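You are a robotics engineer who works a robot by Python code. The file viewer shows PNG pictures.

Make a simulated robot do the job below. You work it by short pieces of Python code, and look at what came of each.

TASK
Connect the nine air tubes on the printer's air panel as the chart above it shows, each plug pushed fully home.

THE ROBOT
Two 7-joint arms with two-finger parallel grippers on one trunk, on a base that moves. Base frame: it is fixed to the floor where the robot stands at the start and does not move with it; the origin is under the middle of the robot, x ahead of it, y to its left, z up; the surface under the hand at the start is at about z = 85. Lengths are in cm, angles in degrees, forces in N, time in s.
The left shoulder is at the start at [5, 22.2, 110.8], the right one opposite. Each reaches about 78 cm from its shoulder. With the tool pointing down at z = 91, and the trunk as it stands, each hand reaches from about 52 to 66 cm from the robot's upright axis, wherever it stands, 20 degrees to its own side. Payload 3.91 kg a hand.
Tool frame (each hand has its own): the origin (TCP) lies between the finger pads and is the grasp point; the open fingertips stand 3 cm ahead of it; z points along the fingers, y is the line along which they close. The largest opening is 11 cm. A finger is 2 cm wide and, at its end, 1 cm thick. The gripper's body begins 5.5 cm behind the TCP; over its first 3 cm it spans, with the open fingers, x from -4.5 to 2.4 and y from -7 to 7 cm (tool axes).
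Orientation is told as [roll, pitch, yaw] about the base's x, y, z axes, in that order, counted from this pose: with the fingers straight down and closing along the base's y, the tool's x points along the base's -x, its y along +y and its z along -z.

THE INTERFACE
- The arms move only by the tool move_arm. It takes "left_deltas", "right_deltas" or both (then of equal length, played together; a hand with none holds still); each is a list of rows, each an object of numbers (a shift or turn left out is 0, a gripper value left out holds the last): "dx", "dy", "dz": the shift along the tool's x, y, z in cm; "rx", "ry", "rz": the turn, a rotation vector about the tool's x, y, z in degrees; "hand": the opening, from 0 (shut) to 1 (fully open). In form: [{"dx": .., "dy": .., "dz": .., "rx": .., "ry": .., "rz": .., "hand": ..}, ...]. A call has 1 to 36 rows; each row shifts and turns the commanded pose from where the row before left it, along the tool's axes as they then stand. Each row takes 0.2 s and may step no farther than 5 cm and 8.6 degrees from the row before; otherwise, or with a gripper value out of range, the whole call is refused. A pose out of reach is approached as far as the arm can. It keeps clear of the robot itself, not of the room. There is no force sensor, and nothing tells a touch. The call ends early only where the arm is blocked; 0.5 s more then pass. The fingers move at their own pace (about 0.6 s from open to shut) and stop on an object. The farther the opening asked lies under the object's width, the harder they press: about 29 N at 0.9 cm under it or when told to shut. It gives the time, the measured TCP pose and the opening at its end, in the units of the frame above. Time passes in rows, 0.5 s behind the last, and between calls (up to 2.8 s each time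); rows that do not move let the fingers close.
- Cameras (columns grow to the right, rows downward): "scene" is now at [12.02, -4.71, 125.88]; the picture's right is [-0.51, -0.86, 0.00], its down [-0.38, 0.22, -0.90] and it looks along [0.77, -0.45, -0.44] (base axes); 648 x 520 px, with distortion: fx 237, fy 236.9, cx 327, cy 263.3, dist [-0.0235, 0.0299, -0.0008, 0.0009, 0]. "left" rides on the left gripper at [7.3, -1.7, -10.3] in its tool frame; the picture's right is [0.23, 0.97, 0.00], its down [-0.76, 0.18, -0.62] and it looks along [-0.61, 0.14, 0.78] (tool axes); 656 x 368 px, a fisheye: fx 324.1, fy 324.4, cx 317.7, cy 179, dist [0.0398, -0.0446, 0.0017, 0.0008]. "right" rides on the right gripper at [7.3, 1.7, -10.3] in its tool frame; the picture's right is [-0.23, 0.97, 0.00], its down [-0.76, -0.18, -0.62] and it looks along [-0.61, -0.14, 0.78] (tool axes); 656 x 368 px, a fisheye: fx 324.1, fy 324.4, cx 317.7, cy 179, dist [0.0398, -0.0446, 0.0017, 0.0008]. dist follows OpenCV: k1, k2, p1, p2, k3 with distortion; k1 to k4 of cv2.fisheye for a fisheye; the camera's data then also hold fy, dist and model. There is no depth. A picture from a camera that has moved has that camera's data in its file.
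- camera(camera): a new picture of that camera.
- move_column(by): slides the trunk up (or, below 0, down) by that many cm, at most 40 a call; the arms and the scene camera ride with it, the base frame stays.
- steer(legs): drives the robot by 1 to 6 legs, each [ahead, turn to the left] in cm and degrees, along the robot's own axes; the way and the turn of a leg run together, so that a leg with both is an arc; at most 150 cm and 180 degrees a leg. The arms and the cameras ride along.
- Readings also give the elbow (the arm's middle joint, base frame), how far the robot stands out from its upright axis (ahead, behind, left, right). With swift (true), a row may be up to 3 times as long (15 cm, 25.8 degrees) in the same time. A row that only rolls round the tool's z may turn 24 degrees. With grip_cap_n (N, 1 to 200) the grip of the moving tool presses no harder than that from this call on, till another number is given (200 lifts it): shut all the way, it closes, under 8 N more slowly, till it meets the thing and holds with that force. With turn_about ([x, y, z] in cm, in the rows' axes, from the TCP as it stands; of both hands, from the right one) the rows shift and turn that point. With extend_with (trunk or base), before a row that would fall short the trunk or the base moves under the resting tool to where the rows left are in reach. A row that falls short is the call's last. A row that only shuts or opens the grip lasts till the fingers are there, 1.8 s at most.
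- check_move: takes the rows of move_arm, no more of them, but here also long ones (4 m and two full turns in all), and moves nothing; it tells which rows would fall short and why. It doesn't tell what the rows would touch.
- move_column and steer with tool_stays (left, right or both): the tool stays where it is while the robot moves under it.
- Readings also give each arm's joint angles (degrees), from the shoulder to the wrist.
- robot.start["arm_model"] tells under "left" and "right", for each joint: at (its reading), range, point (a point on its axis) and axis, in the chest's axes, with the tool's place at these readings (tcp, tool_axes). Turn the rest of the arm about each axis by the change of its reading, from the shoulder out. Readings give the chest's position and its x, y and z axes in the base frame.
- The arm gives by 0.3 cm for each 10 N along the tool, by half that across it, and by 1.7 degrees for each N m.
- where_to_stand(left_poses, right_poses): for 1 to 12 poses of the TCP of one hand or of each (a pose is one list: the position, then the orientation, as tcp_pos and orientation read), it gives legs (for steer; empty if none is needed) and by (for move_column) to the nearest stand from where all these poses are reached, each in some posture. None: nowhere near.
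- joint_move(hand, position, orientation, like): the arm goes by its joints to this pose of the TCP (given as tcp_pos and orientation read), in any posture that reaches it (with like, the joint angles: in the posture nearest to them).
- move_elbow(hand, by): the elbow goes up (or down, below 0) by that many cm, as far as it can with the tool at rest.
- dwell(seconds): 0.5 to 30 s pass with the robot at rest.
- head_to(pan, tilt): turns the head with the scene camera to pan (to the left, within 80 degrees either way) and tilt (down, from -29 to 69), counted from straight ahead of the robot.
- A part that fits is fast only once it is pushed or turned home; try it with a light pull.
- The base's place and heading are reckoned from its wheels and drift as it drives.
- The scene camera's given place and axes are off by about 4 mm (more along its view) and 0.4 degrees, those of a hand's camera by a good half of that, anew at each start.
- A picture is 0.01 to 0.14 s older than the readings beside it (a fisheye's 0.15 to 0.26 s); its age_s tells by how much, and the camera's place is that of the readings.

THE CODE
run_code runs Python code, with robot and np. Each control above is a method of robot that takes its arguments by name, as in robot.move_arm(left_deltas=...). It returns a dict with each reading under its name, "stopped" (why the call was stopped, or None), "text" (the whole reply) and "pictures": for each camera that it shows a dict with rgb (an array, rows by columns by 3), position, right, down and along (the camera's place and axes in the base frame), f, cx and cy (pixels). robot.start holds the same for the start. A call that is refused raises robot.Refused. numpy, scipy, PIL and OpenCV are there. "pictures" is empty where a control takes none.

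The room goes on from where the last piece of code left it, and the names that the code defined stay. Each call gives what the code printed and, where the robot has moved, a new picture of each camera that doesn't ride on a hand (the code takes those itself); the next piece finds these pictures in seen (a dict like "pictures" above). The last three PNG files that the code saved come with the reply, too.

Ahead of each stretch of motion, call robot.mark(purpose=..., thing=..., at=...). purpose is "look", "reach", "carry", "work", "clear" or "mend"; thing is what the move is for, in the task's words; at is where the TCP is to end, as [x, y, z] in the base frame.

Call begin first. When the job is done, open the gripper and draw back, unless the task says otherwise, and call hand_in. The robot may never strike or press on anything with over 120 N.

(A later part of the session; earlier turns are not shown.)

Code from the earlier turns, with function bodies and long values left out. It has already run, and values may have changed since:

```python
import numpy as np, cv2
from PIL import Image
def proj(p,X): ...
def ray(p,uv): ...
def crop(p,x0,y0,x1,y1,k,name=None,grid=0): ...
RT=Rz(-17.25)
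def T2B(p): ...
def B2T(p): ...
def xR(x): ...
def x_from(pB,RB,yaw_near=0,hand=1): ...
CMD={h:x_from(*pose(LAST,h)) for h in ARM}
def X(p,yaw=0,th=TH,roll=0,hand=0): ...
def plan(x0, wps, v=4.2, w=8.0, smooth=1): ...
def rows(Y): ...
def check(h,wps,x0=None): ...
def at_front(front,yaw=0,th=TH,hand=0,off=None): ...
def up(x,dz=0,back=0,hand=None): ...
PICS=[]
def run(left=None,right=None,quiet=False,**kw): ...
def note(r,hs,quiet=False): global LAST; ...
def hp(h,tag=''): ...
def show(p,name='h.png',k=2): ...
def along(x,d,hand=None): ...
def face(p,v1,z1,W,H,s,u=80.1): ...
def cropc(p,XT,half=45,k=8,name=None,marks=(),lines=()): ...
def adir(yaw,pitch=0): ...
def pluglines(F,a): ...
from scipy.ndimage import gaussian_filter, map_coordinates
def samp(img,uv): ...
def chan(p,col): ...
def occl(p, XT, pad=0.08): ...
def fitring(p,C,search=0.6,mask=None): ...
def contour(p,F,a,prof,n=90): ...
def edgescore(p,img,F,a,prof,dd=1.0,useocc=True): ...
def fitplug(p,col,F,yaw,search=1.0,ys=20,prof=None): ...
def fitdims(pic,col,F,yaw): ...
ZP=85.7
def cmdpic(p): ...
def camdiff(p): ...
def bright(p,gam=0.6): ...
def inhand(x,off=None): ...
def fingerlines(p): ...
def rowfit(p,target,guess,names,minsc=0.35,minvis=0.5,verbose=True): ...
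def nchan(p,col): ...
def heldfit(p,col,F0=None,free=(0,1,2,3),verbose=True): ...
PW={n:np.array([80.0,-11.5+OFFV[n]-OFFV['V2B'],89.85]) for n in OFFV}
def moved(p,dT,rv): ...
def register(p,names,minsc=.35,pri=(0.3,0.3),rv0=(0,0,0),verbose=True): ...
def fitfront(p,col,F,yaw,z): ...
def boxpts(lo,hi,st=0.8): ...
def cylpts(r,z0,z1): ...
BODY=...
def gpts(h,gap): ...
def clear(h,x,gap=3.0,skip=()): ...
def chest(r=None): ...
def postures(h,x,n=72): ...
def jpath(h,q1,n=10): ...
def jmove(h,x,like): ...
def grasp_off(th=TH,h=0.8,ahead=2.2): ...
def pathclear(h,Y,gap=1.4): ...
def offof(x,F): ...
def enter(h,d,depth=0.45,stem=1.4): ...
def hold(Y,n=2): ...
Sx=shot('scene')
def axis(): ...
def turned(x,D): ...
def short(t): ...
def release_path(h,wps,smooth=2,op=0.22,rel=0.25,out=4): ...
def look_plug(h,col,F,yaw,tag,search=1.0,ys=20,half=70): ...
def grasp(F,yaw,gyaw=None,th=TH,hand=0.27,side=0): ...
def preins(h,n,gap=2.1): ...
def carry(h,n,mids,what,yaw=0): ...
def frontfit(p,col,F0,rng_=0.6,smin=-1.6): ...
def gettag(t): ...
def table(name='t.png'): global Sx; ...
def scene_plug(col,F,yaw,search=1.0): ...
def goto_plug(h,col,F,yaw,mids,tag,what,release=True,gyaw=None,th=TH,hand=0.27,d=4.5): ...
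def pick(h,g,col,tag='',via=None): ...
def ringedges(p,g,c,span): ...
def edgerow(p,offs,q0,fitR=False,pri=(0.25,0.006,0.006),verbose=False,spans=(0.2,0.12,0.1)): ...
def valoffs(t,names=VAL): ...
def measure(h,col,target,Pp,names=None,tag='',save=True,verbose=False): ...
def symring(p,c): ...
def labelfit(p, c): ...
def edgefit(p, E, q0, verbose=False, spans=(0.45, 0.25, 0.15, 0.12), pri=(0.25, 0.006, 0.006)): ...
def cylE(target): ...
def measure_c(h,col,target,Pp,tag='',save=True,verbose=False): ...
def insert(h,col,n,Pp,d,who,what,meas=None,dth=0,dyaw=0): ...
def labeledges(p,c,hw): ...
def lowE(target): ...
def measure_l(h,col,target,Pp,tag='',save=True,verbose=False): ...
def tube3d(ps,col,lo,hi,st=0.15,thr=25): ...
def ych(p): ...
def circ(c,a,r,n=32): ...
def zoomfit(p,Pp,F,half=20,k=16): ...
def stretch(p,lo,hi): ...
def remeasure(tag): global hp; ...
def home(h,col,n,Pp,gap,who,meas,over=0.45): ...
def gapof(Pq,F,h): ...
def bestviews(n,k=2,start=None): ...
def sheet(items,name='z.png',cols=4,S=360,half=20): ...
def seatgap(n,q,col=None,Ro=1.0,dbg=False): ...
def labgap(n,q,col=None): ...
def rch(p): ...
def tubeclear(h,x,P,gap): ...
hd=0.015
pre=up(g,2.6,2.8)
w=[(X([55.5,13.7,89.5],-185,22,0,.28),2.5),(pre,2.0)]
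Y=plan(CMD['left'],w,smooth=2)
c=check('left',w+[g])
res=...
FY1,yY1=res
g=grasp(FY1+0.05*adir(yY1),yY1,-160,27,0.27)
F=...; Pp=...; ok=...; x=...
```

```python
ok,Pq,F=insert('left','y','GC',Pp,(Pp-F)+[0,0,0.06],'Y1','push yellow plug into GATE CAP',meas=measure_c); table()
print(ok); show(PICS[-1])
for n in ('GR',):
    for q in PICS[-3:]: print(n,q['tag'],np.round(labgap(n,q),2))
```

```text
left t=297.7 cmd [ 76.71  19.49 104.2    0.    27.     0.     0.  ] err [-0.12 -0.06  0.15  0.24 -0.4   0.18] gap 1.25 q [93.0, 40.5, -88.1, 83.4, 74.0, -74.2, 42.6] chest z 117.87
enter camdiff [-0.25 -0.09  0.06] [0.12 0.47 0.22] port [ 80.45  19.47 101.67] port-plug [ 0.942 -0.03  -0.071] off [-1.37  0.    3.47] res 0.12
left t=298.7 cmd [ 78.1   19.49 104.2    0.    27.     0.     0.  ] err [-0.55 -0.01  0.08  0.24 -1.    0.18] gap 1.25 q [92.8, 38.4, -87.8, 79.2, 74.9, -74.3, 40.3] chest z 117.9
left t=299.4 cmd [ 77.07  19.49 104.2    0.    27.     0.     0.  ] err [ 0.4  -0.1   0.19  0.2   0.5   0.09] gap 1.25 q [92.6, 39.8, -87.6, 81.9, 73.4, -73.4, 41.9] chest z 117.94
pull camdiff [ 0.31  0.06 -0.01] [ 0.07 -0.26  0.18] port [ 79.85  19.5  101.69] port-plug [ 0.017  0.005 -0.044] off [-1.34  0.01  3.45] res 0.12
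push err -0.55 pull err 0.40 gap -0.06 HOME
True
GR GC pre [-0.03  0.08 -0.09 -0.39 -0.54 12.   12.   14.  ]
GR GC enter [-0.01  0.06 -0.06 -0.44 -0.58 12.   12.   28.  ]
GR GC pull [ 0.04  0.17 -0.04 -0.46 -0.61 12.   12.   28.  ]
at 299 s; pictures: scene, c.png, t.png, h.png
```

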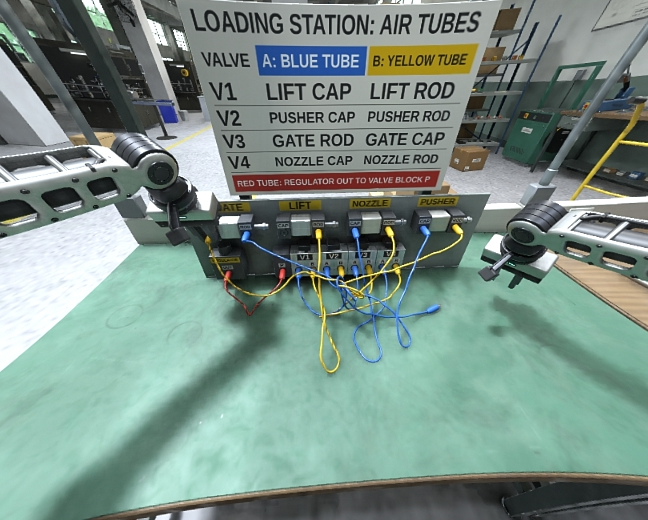

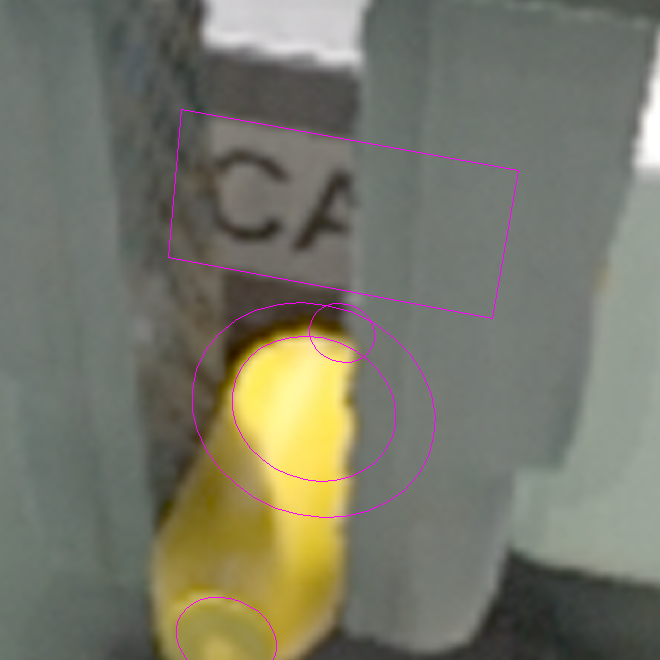

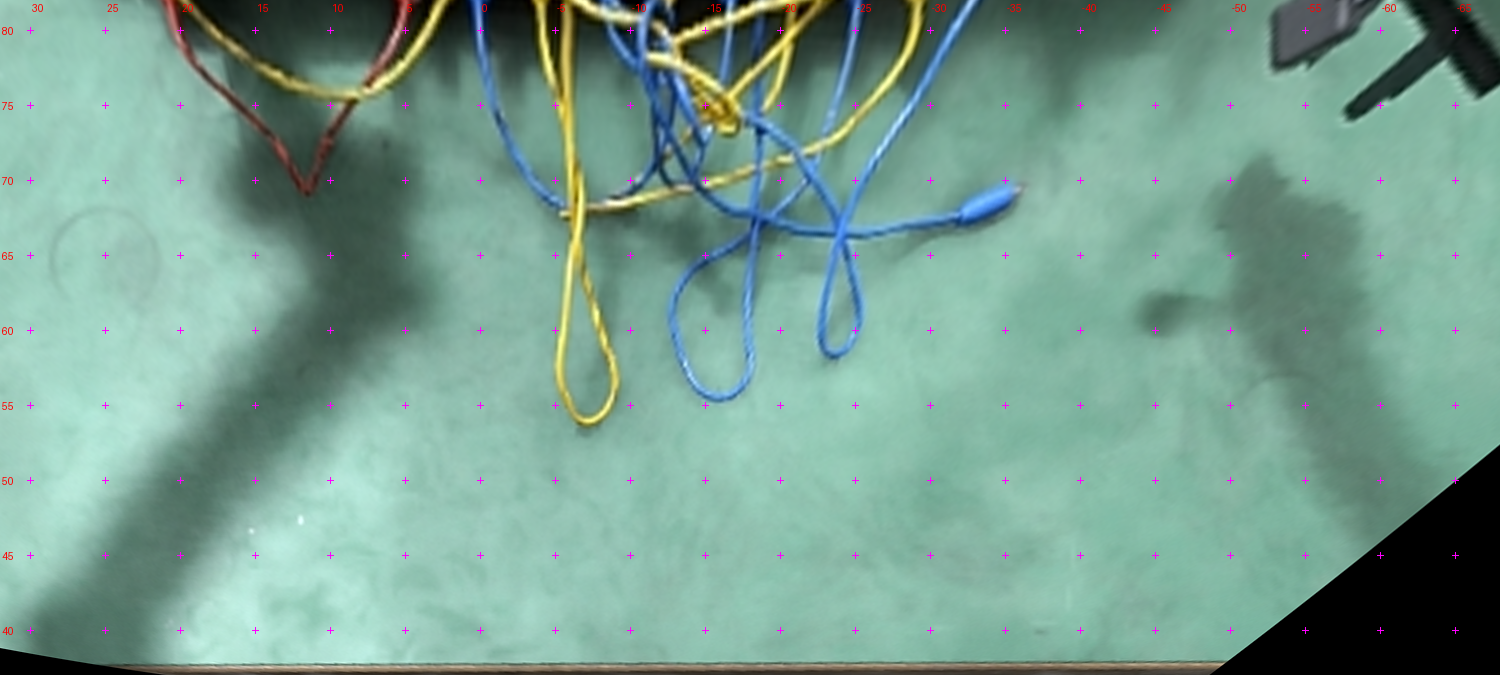

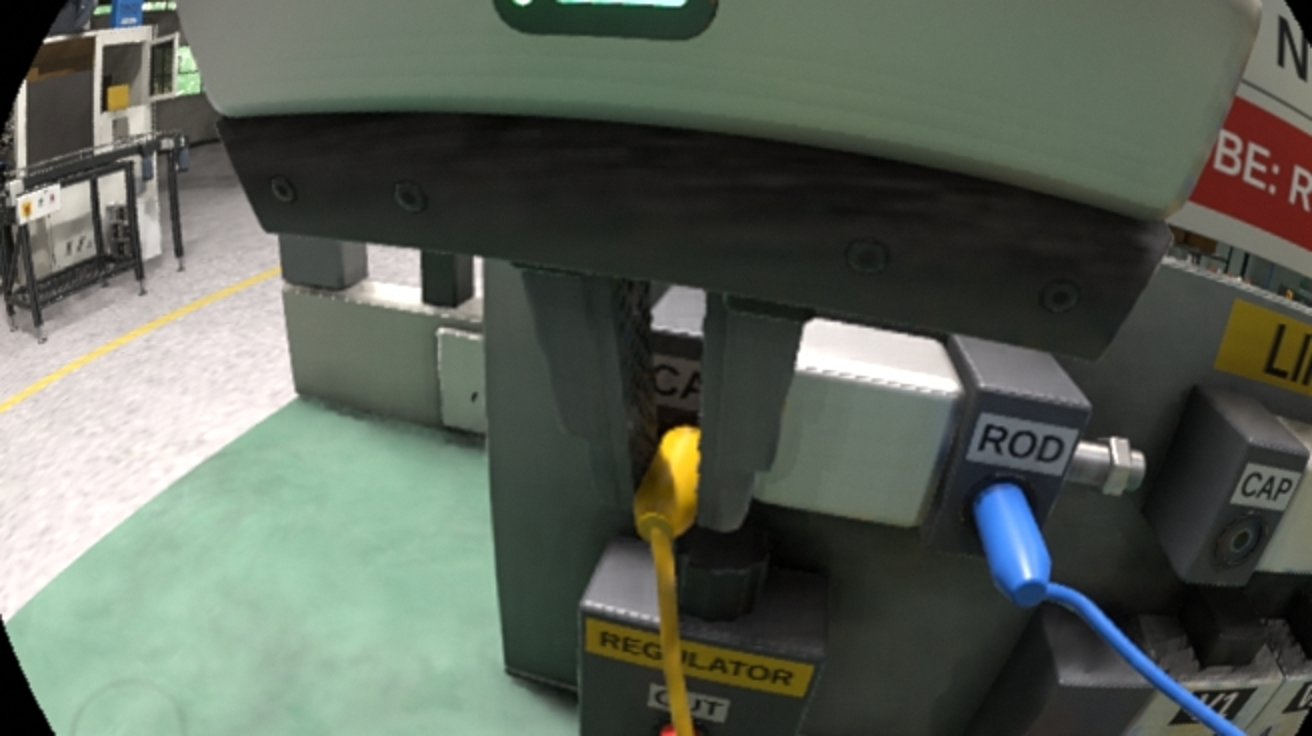

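```python
Y,w=release_path('left',[X([68,22,109],-12,27,0,.6),X([58,26,108],-38,30,0,1.0)])
c=check('left',w); pcl=pathclear('left',Y[5:],6); print(len(Y),pcl,short(c))
if 'every row' in c and pcl[0]>0.8:
    robot.mark(purpose='clear',thing='yellow plug in GATE CAP',at=list(T2B(w[-1][:3])))
    run(left=hold(Y,1)); q=hp('left','rest'); show(q); table(); crop(Sx,300,215,480,385,7,name='c.png')
    FB,yB=scene_plug('b',[69,-35],-65)
```

```text
12 (3.61, 'GC', 0) 7 rows: every row is in reach
left t=302.0 cmd [ 58.  26. 108. -38.  30.   0.   1.] err [ 0.01 -0.05  0.22 -0.15  0.2   0.52] gap 10.96 q [94.0, 81.9, -80.5, 120.9, 97.4, -71.1, -0.9] chest z 118.13
scene [ 68.93 -34.83  85.85] -65.1 6.4
at 302 s; pictures: scene, h.png, t.png, c.png
```

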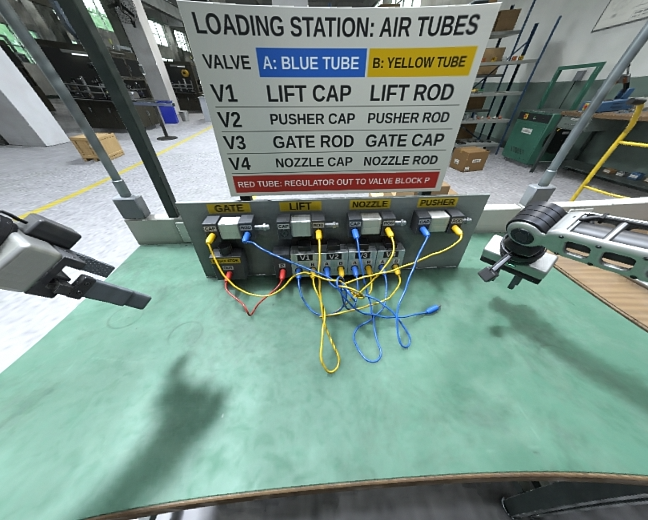

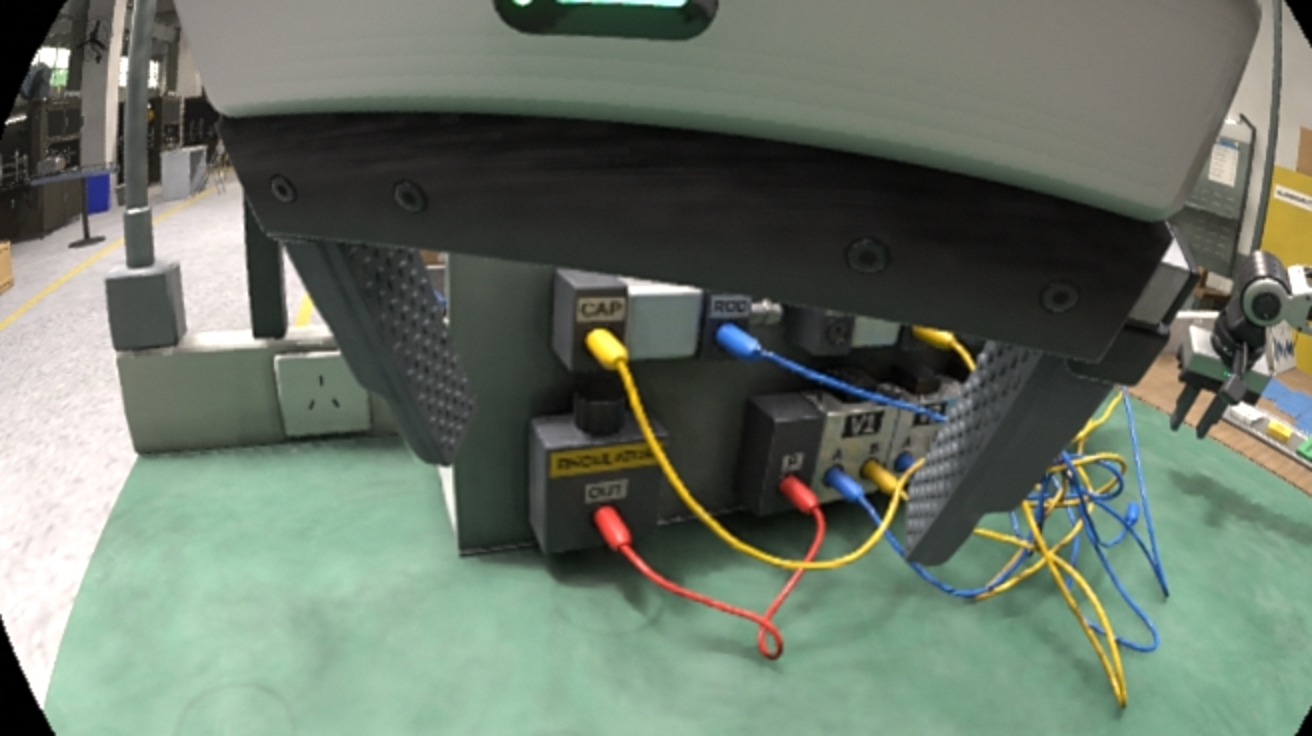

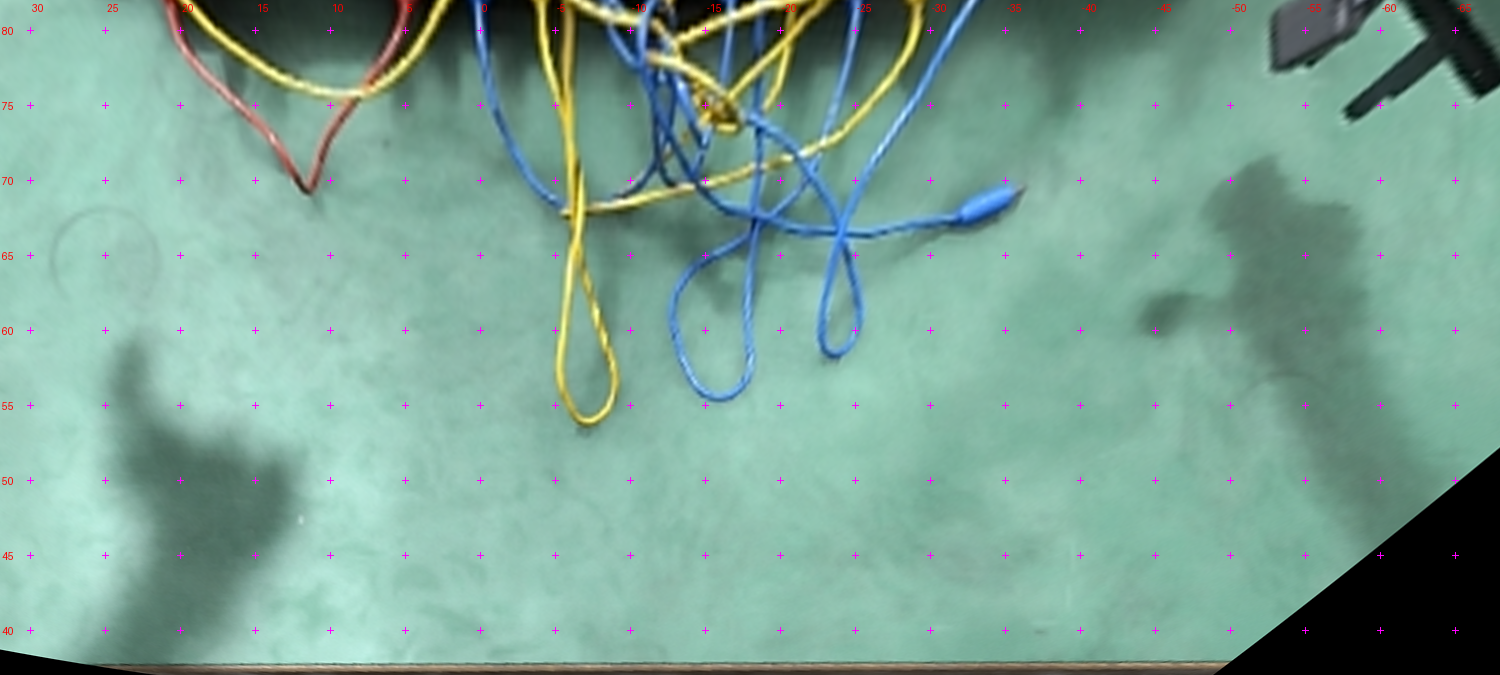

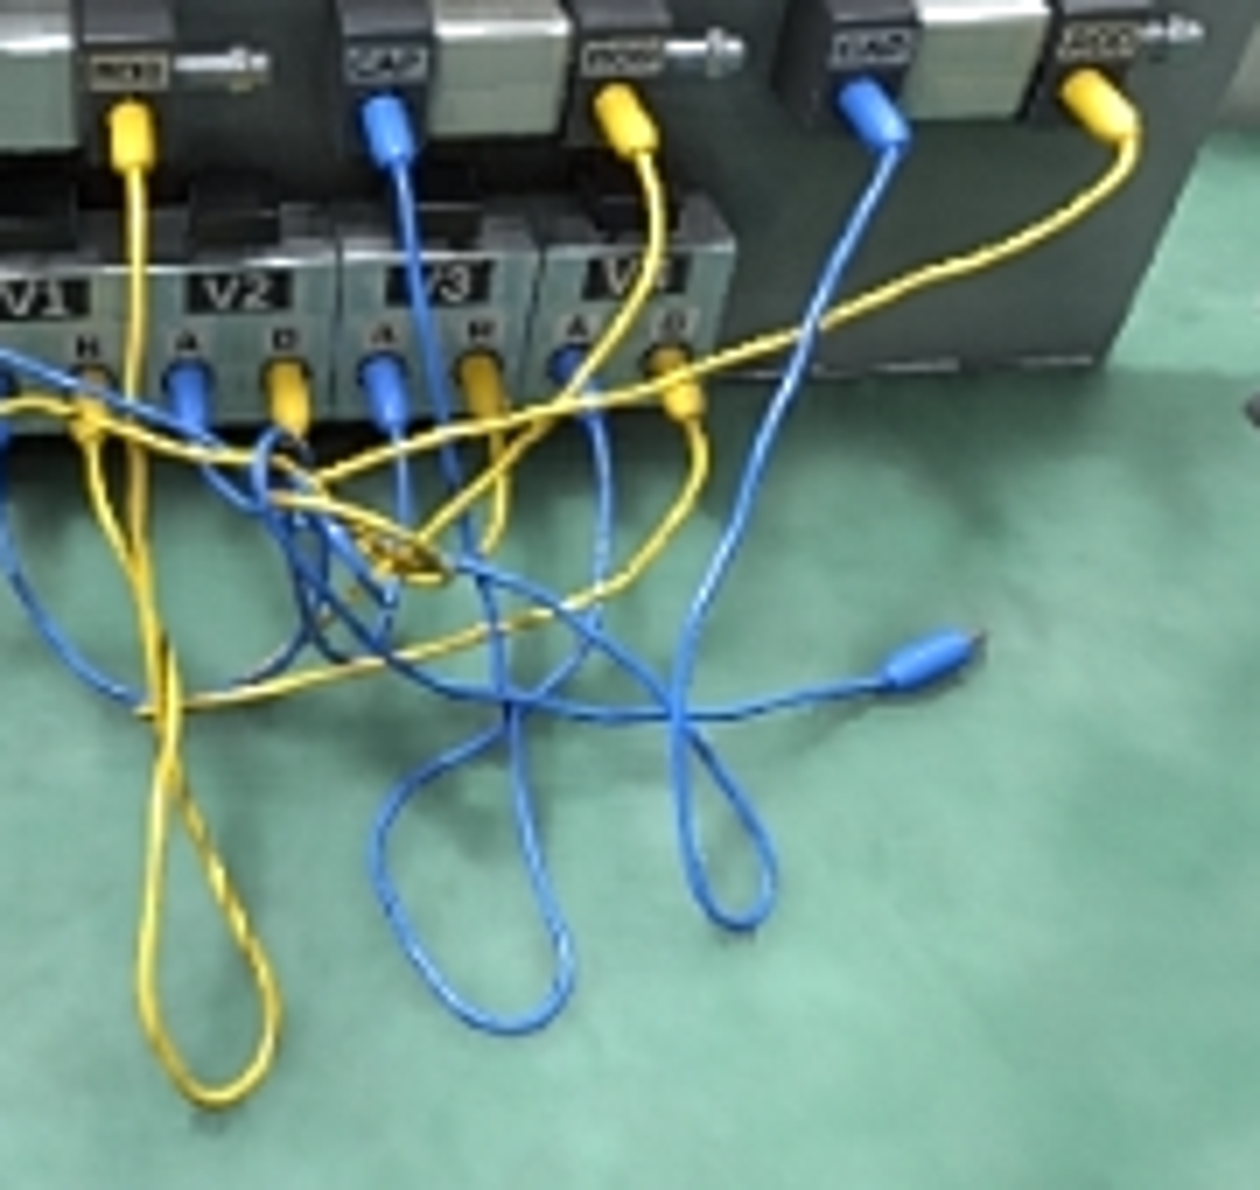

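```python
def bch(p):
    a=p['rgb'].astype(float); return gaussian_filter(np.clip(a[...,2]-np.maximum(a[...,0],a[...,1]),0,None),0.6)
def along_ray(px,chf,others,zr=(85.2,103)):
    O=B2T(np.array(Sx['position']))+[-0.4,0.1,0]; r_=ray(Sx,np.array([px],float))[0]@RT; zs=np.arange(*zr,0.05); P_=O+r_*((zs-O[2])/r_[2])[:,None]
    o=[]
    for q in others:
        s=samp(chf(q),proj(q,T2B(P_))); pk=[i for i in range(1,len(s)-1) if s[i]>=s[i-1] and s[i]>s[i+1] and s[i]>20]; o.append([tuple(P_[i].round(1).tolist()) for i in pk if P_[i,0]<78])
    return o
oth=[gettag('rest'),gettag('bunch')]
for c_ in [(840,260),(790,380),(735,520),(690,640),(678,780),(690,870),(740,928)]:
    print('PC',c_,along_ray((300+c_[0]/7-.43,215+c_[1]/7-.43),bch,oth))
for c_ in [(1000,250),(815,325),(660,385),(500,420),(330,470)]:
    print('Y2',c_,along_ray((300+c_[0]/7-.43,215+c_[1]/7-.43),ych,oth[:1]))
for c_ in [(800,698),(620,718),(450,690),(380,650)]:
    print('B2',c_,along_ray((300+c_[0]/7-.43,215+c_[1]/7-.43),bch,oth))
```

```text
PC (840, 260) [[], []]
PC (790, 380) [[], []]
PC (735, 520) [[(75.9, -29.3, 85.3), (72.6, -27.5, 88.6), (66.0, -24.0, 95.2)], [(66.8, -24.4, 94.5)]]
PC (690, 640) [[(68.8, -25.1, 86.5), (67.0, -24.1, 88.6), (63.4, -22.2, 92.8)], [(68.2, -24.7, 87.2), (64.0, -22.6, 92.1)]]
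PC (678, 780) [[(61.4, -22.1, 88.5), (60.5, -21.6, 89.7)], [(61.0, -21.9, 89.1)]]
PC (690, 870) [[(58.8, -21.8, 87.6)], [(59.0, -21.9, 87.3), (58.6, -21.8, 87.8)]]
PC (740, 928) [[(57.9, -23.5, 85.8)], [(58.2, -23.7, 85.2)]]
Y2 (1000, 250) [[]]
Y2 (815, 325) [[(66.7, -25.1, 102.3)]]
Y2 (660, 385) [[(68.1, -21.6, 99.0), (66.6, -20.9, 100.3), (65.5, -20.4, 101.3), (64.1, -19.8, 102.5)]]
Y2 (500, 420) [[(66.4, -16.2, 99.4), (63.4, -15.3, 102.0)]]
Y2 (330, 470) [[(65.9, -11.2, 98.2), (65.8, -11.2, 98.3)]]
B2 (800, 698) [[(65.8, -28.0, 86.7), (64.7, -27.3, 88.1), (64.4, -27.0, 88.5), (63.4, -26.4, 89.7)], [(65.4, -27.7, 87.3), (64.5, -27.1, 88.4)]]
B2 (620, 718) [[(65.5, -21.7, 86.5), (62.4, -20.2, 90.5), (62.3, -20.1, 90.6), (61.2, -19.6, 92.0)], [(66.3, -22.0, 85.5), (65.9, -21.9, 86.0), (65.6, -21.7, 86.4), (65.2, -21.5, 86.9), (64.2, -21.0, 88.2), (64.0, -20.9, 88.4), (63.8, -20.8, 88.7), (63.6, -20.7, 89.0), (63.5, -20.7, 89.1), (63.3, -20.6, 89.3), (63.2, -20.5, 89.5), (63.0, -20.5, 89.7), (62.9, -20.4, 89.8), (62.2, -20.1, 90.7), (61.1, -19.6, 92.1)]]
B2 (450, 690) [[(64.1, -15.2, 90.2), (62.0, -14.6, 92.7), (61.0, -14.3, 93.9), (60.2, -14.0, 94.9)], [(63.4, -15.0, 91.0), (59.8, -13.9, 95.3), (58.6, -13.6, 96.7), (58.2, -13.4, 97.2)]]
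B2 (380, 650) [[(68.2, -13.8, 87.4), (64.9, -13.0, 91.3), (64.2, -12.8, 92.1), (62.8, -12.5, 93.7), (60.2, -11.9, 96.6)], [(69.2, -14.0, 86.3), (60.2, -11.9, 96.7), (58.2, -11.5, 98.9), (57.5, -11.3, 99.7)]]
at 302 s; pictures: none, as the robot has not moved
```

```python
def poly(P,n=150):
    P=np.array(P,float); s=np.r_[0,np.cumsum(np.linalg.norm(np.diff(P,axis=0),axis=1))]; t=np.linspace(0,s[-1],n); return np.stack([np.interp(t,s,P[:,i]) for i in range(3)],1)
TPC=poly([(76.6,-31.65,101.8),(75,-30.7,101.2),(71,-27.5,98.5),(66.4,-24.2,94.8),(63.7,-22.4,92.4),(61,-21.9,89.1),(58.8,-21.8,87.6),(58,-23.5,85.6),(60,-24.6,86.5),(63.5,-22,90.5),(66,-17,94)])
TY2=poly([(76.6,-39.85,101.8),(75.3,-38.5,101.4),(73,-33,100.5),(69.5,-26,99.8),(68,-21.6,99),(66.4,-16.2,99),(65.8,-11.2,98.2)])
TB2=poly([(64,-13,92),(63.5,-15,90.7),(63.3,-20.6,89.3),(65,-27.5,87.6)])
print(BODY.min(0),BODY.max(0)); 
for z in np.unique(BODY[:,2].round(0))[::2]:
    s=BODY[np.abs(BODY[:,2]-z)<.5]; print(z,s.min(0)[:2].round(1),s.max(0)[:2].round(1))
FB=np.array([68.5,-34.8,ZP]); yB=-65
for th in (20,27,35):
    for gy in (-55,-45,-38,-30):
        g=grasp(FB,yB,gy,th,0.3); print(th,gy,[tubeclear('right',g,T,3.3) for T in (TPC,TY2,TB2)])
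```

```text
[ -4.95455437  -5.5        -23.        ] [ 5.   5.5 -5.5]
-23.0 [-5. -5.] [5. 5.]
-20.0 [-5. -5.] [5. 5.]
-17.0 [-5. -5.] [5. 5.]
-14.0 [-4.2 -4.2] [4.2 4.2]
-12.0 [-4.2 -4.2] [4.2 4.2]
-10.0 [-4.5 -5.5] [2.4 5.5]
-8.0 [-4.5 -5.5] [2.4 5.5]
Traceback (most recent call last):
  File "code143", line 8, in <module>
    s=BODY[np.abs(BODY[:,2]-z)<.5]; print(z,s.min(0)[:2].round(1),s.max(0)[:2].round(1))
                                            ~~~~~^^^
ValueError: zero-size array to reduction operation minimum which has no identity
at 302 s; pictures: none, as the robot has not moved
```

```python
FB=np.array([68.5,-34.8,ZP]); yB=-65
for th in (20,27,35):
    for gy in (-55,-45,-38,-30):
        g=grasp(FB,yB,gy,th,0.3); print(th,gy,[(t[0],t[1].tolist()) for t in [tubeclear('right',g,T,3.3) for T in (TPC,TY2,TB2)]])
# deepest overlap of the blue pusher tube with the gripper body box
for gy in (-55,-45,-38):
    g=grasp(FB,yB,gy,27,0.3); L=(TPC-g[:3])@xR(g); ins=(L[:,0]>-4.5)&(L[:,0]<11)&(L[:,2]<-5.5)&(L[:,2]>-16)&(np.abs(L[:,1])<7); print(gy,L[ins][::6].round(1).tolist())
```

```text
20 -55 [(0.12, [-0.1, 5.5, -10.1]), (0.34, [-4.7, 4.9, -11.2]), (3.13, [12.4, 4.7, -6.3])]
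20 -45 [(0.28, [2.3, 5.7, -9.0]), (0.4, [-3.7, 5.4, -11.4]), (4.2, [5.2, 2.1, -1.4])]
20 -38 [(0.86, [2.5, 6.3, -8.5]), (0.15, [-4.5, 5.4, -11.1]), (3.92, [4.9, 2.8, -1.3])]
20 -30 [(1.12, [-4.6, 6.5, -9.6]), (0.33, [-4.7, 5.7, -11.0]), (3.52, [4.5, 3.6, -1.1])]
27 -55 [(0.15, [-1.9, 5.6, -10.0]), (0.4, [-4.5, 5.1, -11.2]), (1.55, [11.4, 4.9, -7.8])]
27 -45 [(0.18, [1.5, 5.6, -9.0]), (0.2, [-4.6, 5.7, -11.0]), (3.35, [9.5, 5.9, -6.3])]
27 -38 [(0.8, [2.6, 6.3, -8.5]), (0.66, [-4.7, 6.1, -10.9]), (3.44, [4.5, 2.8, -1.7])]
27 -30 [(1.25, [-4.6, 6.7, -8.8]), (1.27, [-5.2, 6.5, -10.7]), (3.09, [4.1, 3.6, -1.5])]
35 -55 [(0.21, [6.8, 2.2, -8.8]), (0.35, [-4.7, 5.4, -11.2]), (0.53, [9.5, 4.4, -8.6])]
35 -45 [(0.16, [0.8, 5.5, -9.1]), (0.84, [-4.9, 6.3, -11.1]), (2.49, [8.1, 5.8, -7.3])]
35 -38 [(0.75, [2.5, 6.2, -8.6]), (1.53, [-5.2, 6.9, -10.8]), (2.78, [3.9, 2.8, -2.3])]
35 -30 [(1.33, [-4.6, 6.8, -8.0]), (2.29, [-6.0, 7.2, -10.2]), (2.45, [3.5, 3.6, -2.0])]
-55 [[-4.4, 6.3, -10.2], [-2.7, 5.8, -10.1], [-1.0, 5.4, -9.9], [0.6, 4.9, -9.7], [2.3, 4.4, -9.4], [3.9, 3.9, -9.2], [5.6, 3.4, -8.8], [7.2, 2.9, -8.5], [8.5, 2.1, -7.7], [9.8, 1.3, -6.9], [9.1, 1.2, -5.6], [8.6, 2.5, -6.6], [8.6, 3.8, -7.7], [8.8, 5.1, -8.9], [9.0, 6.4, -10.0]]
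-45 [[-4.5, 6.4, -9.7], [-2.8, 6.2, -9.5], [-1.1, 5.9, -9.3], [0.7, 5.7, -9.1], [2.4, 5.5, -8.9], [4.1, 5.2, -8.7], [5.8, 4.9, -8.4], [7.3, 4.5, -7.8], [8.7, 3.8, -7.0], [10.2, 3.2, -6.3], [8.4, 3.8, -5.9], [7.8, 5.1, -6.8], [7.8, 6.5, -7.9]]
-38 [[-4.3, 6.5, -9.3], [-2.6, 6.4, -9.1], [-0.9, 6.4, -8.9], [0.9, 6.3, -8.7], [2.6, 6.3, -8.5], [4.3, 6.1, -8.2], [6.0, 6.0, -7.9], [7.5, 5.5, -7.2], [9.0, 5.0, -6.4], [10.5, 4.3, -5.9], [7.5, 5.8, -6.1]]
at 302 s; pictures: none, as the robot has not moved
```

```python
g=grasp(FB,yB,-41,27,0.31); pre=along(g,-4.2); pre[:3]-=1.2*adir(-41+90)
w=[X([64.5,-44,95],-46,27,0,.31),X([62.5,-36.5,94],-41,27,0,.31),(pre,2.5)]
Y=plan(CMD['right'],w,smooth=2); c=check('right',w+[g]); print(len(Y),pathclear('right',Y,3.4),short(c),[min(tubeclear('right',x,T,3.4)[0] for x in Y) for T in (TPC,TY2,TB2)])
if 'every row' in c:
    robot.mark(purpose='reach',thing='blue tube plug for LIFT CAP',at=list(T2B(g[:3])))
    run(right=hold(Y,2)); res=look_plug('right','b',FB,yB,'B2b2',search=.8,ys=10); table()
```

```text
9 (5.85, 'PR', 0) 7 rows: every row is in reach [1.9, 1.55, 3.78]
right t=304.0 cmd [ 64.82 -32.28  91.81 -41.    27.     0.     0.31] err [ 0.07  0.07  0.   -0.25  0.3   0.  ] gap 3.44 q [69.9, 57.0, -84.5, 112.5, 48.8, -88.7, 101.2] chest z 118.34
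plug [ 68.36 -34.69  85.7 ] -66.3 5.34 camdiff (array([-0.11, -0.23,  0.09]), array([-0.19, -0.16, -0.23]))
at 304 s; pictures: scene, h.png, c.png, t.png
```

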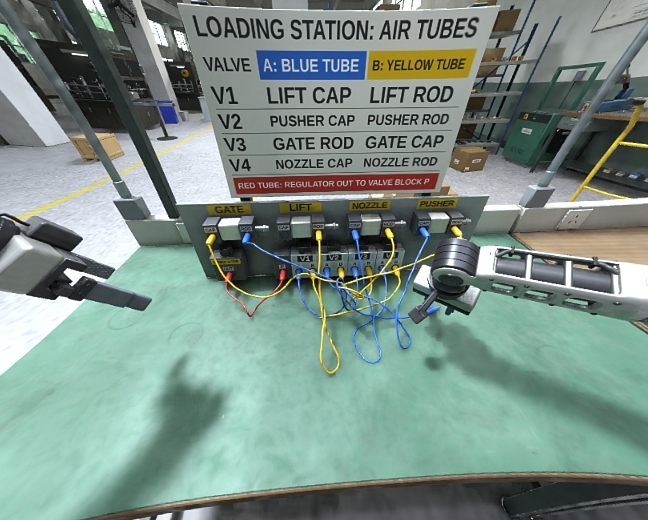

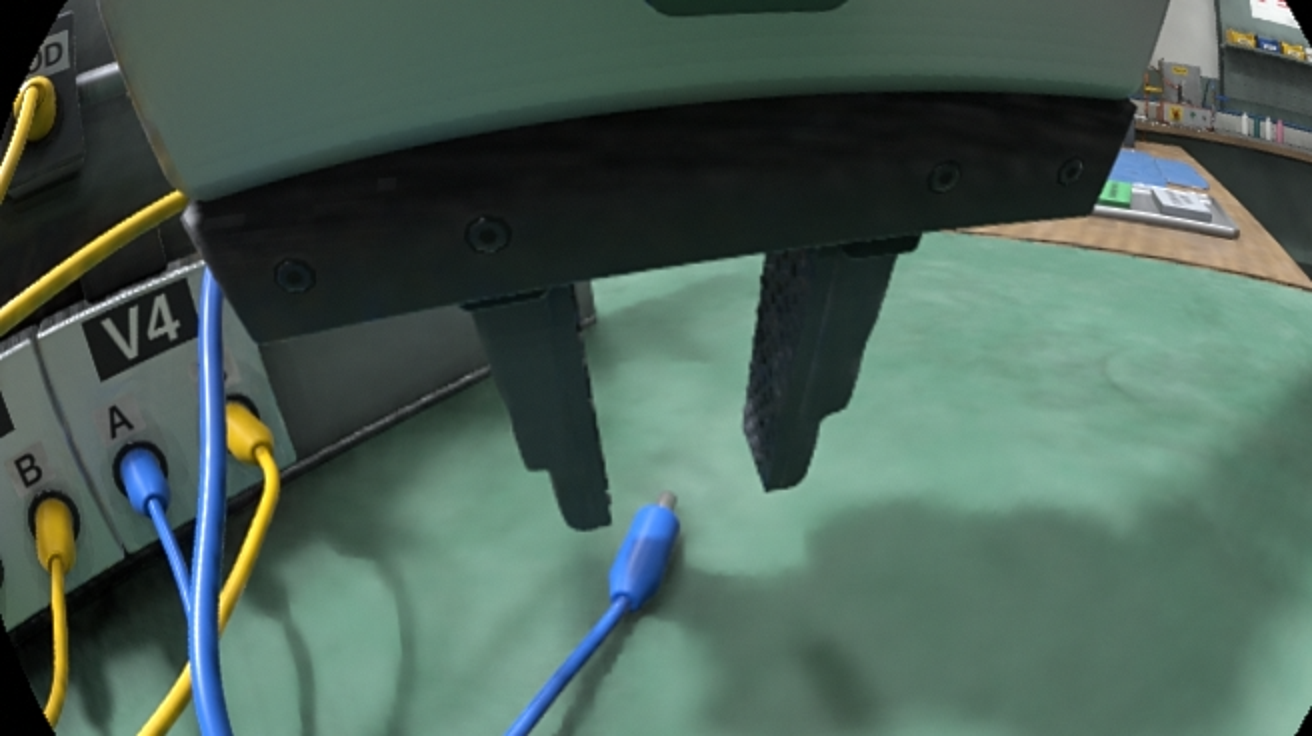

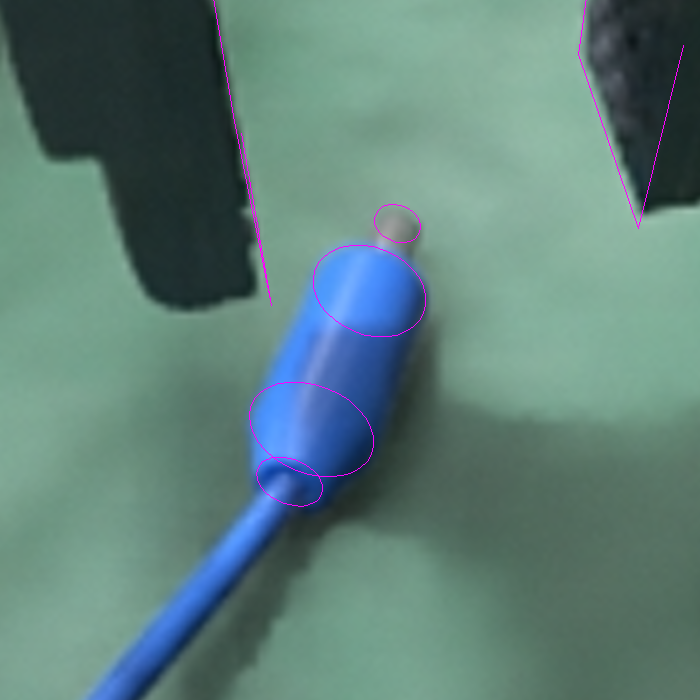

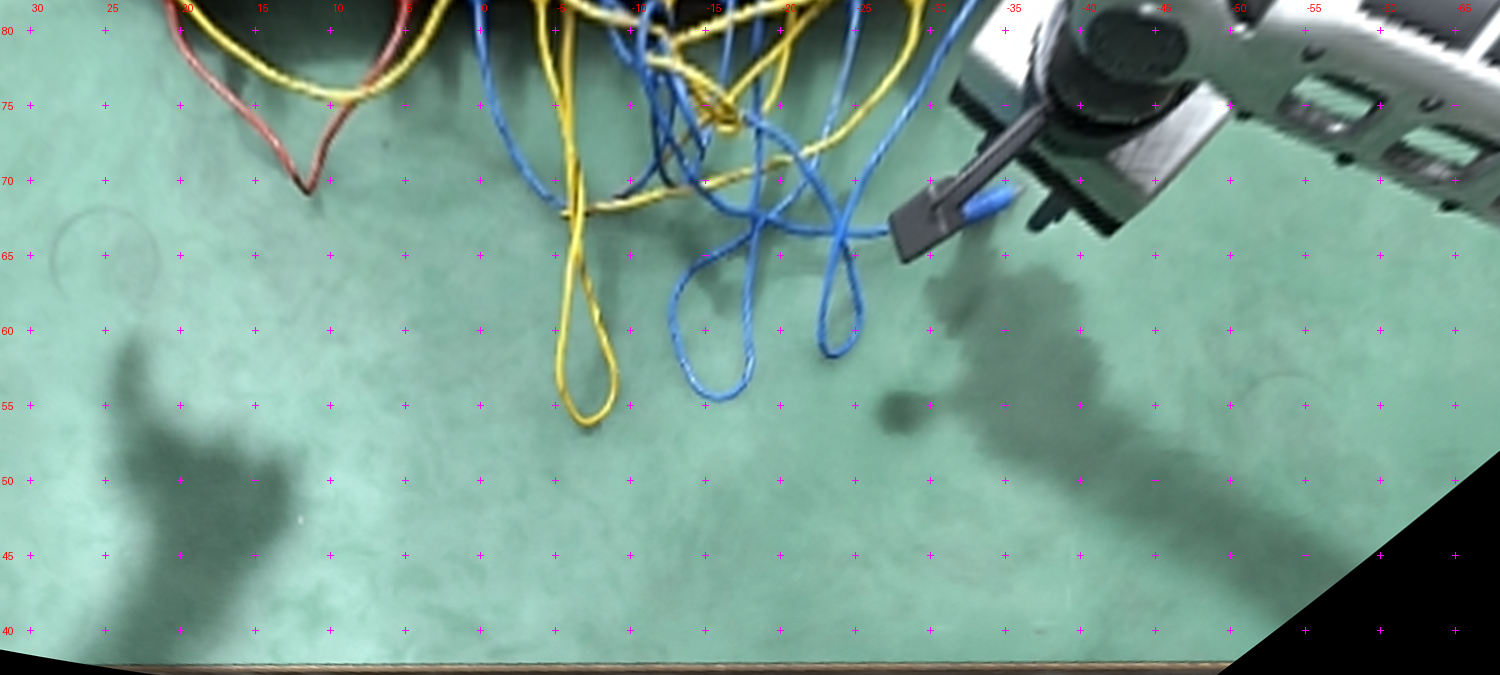

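```python
FB,yB=res
g=grasp(FB+0.1*adir(yB),yB,-44,27,0.31)
ok=pick('right',g,'b','B2b',via=along(g,-1.6)); show(PICS[-1]); table()
```

```text
right t=305.6 cmd [ 67.02 -32.56  88.07 -44.    27.     0.     0.  ] err [-0.01  0.07  0.22 -0.2   0.2  -0.09] gap 1.26 q [66.5, 52.6, -85.3, 103.5, 45.8, -84.8, 102.2] chest z 118.34
camdiff [-0.02  0.08 -0.02] [-0.2  -0.09 -0.15]
OFF [-1.49  0.07  3.53] along 0.26 ok True
at 306 s; pictures: scene, g.png, h.png, t.png
```

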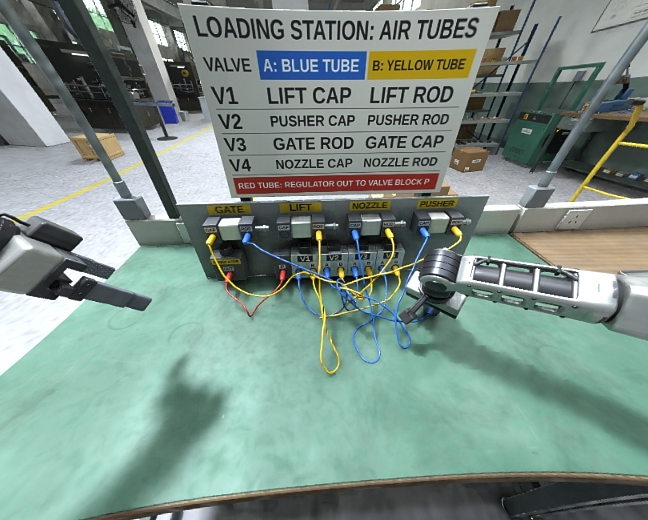

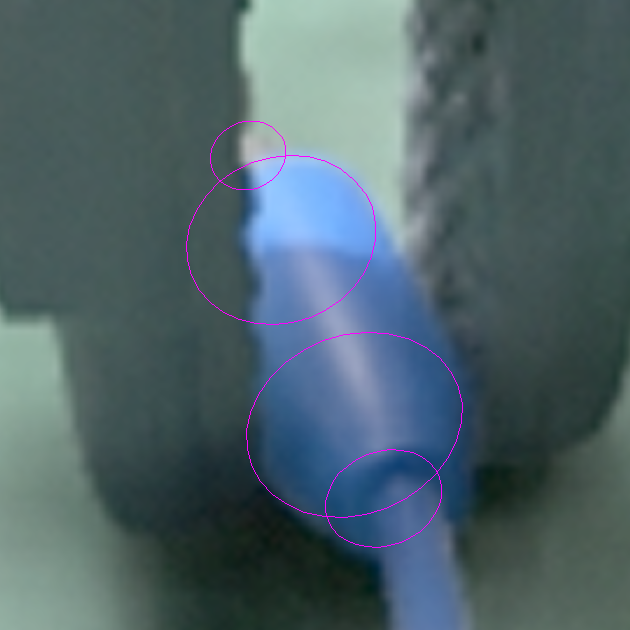

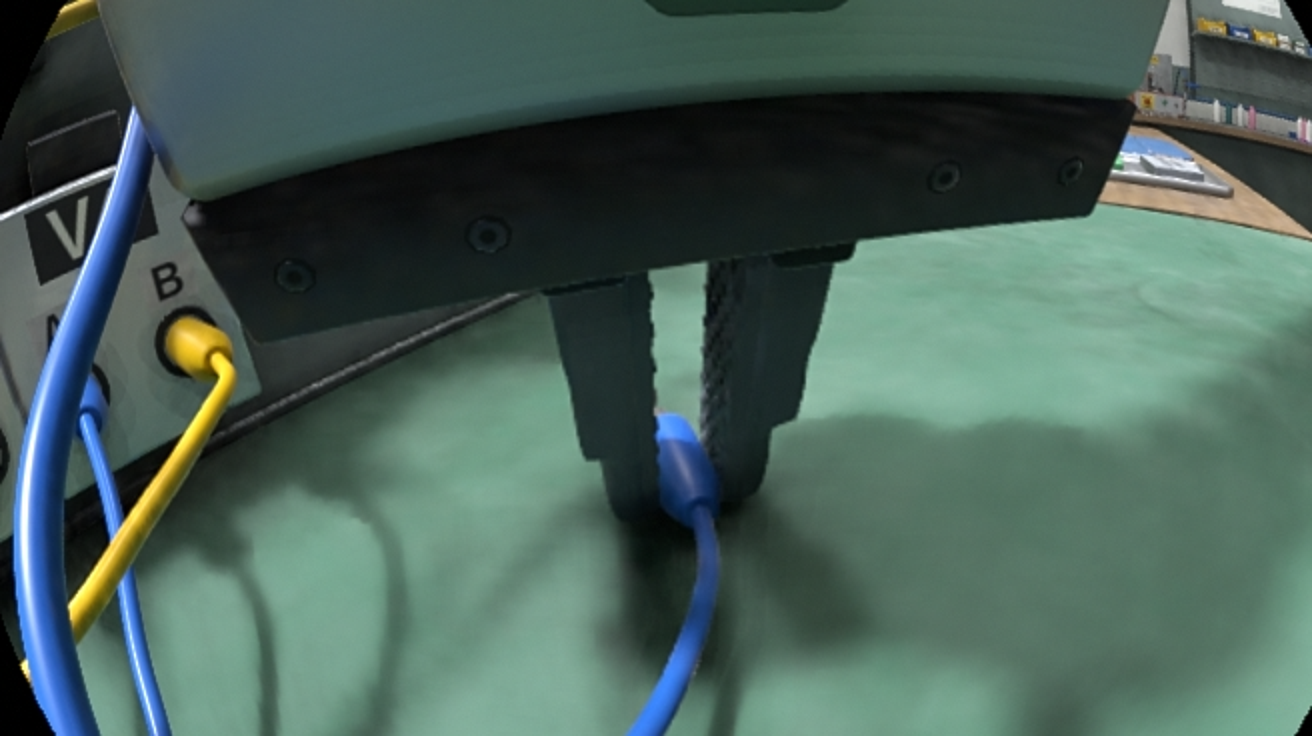

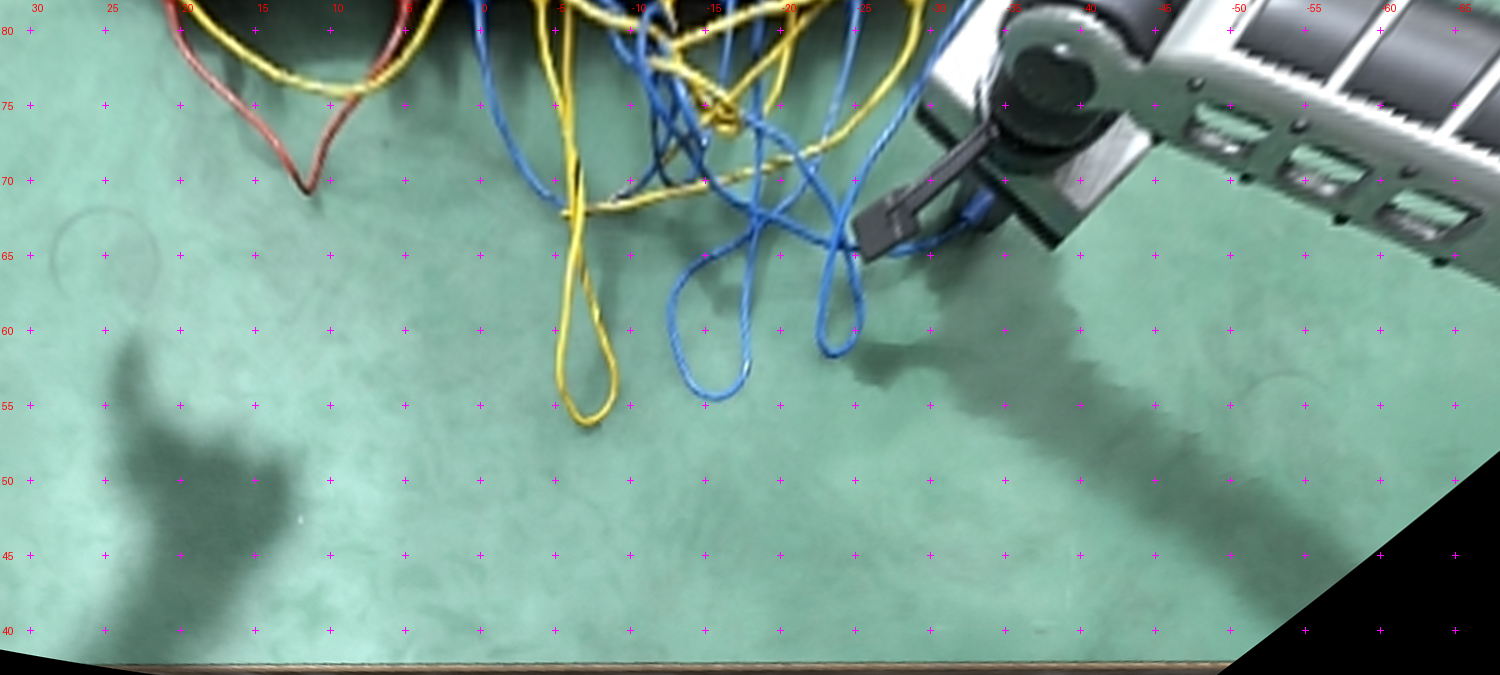

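```python
x=CMD['right'].copy()
w=[(X([64.3,-32.3,91],-42,27,0,0),2.5),(X([56.5,-28.5,92.5],-35,27,0,0),3.5),(X([53,-19,95.5],-25,27,0,0),3.5),(X([55,-7,104],-10,27,0,0),3.5)]
Y=plan(x,w,smooth=2); pi=preins('right','LC'); c=check('right',w+[X([66,1.5,107],0,27,0,0),pi,up(pi,0,-2.7)]); print(len(Y),pathclear('right',Y),short(c))
if 'every row' in c:
    robot.mark(purpose='carry',thing='blue tube plug to LIFT CAP',at=list(T2B(up(pi,0,-2.1)[:3])))
    run(right=hold(Y,1)); q=hp('right','B2b mid'); show(q); ql=hp('left','B2b mid L'); show(ql,'z.png')
    Image.fromarray(q['rgb'][::-1,::-1][140:368,200:560]).resize((1440,912),Image.BICUBIC).save('c.png')
```

```text
15 (7.14, 'PC', 0) 18 rows: every row is in reach
right t=309.0 cmd [ 55.  -7. 104. -10.  27.   0.   0.] err [ 0.12 -0.01 -0.13 -0.1  -0.1  -0.09] gap 1.25 q [96.5, 20.0, -90.2, 123.4, 71.8, -99.9, 114.0] chest z 118.31
at 309 s; pictures: scene, h.png, z.png, c.png
```

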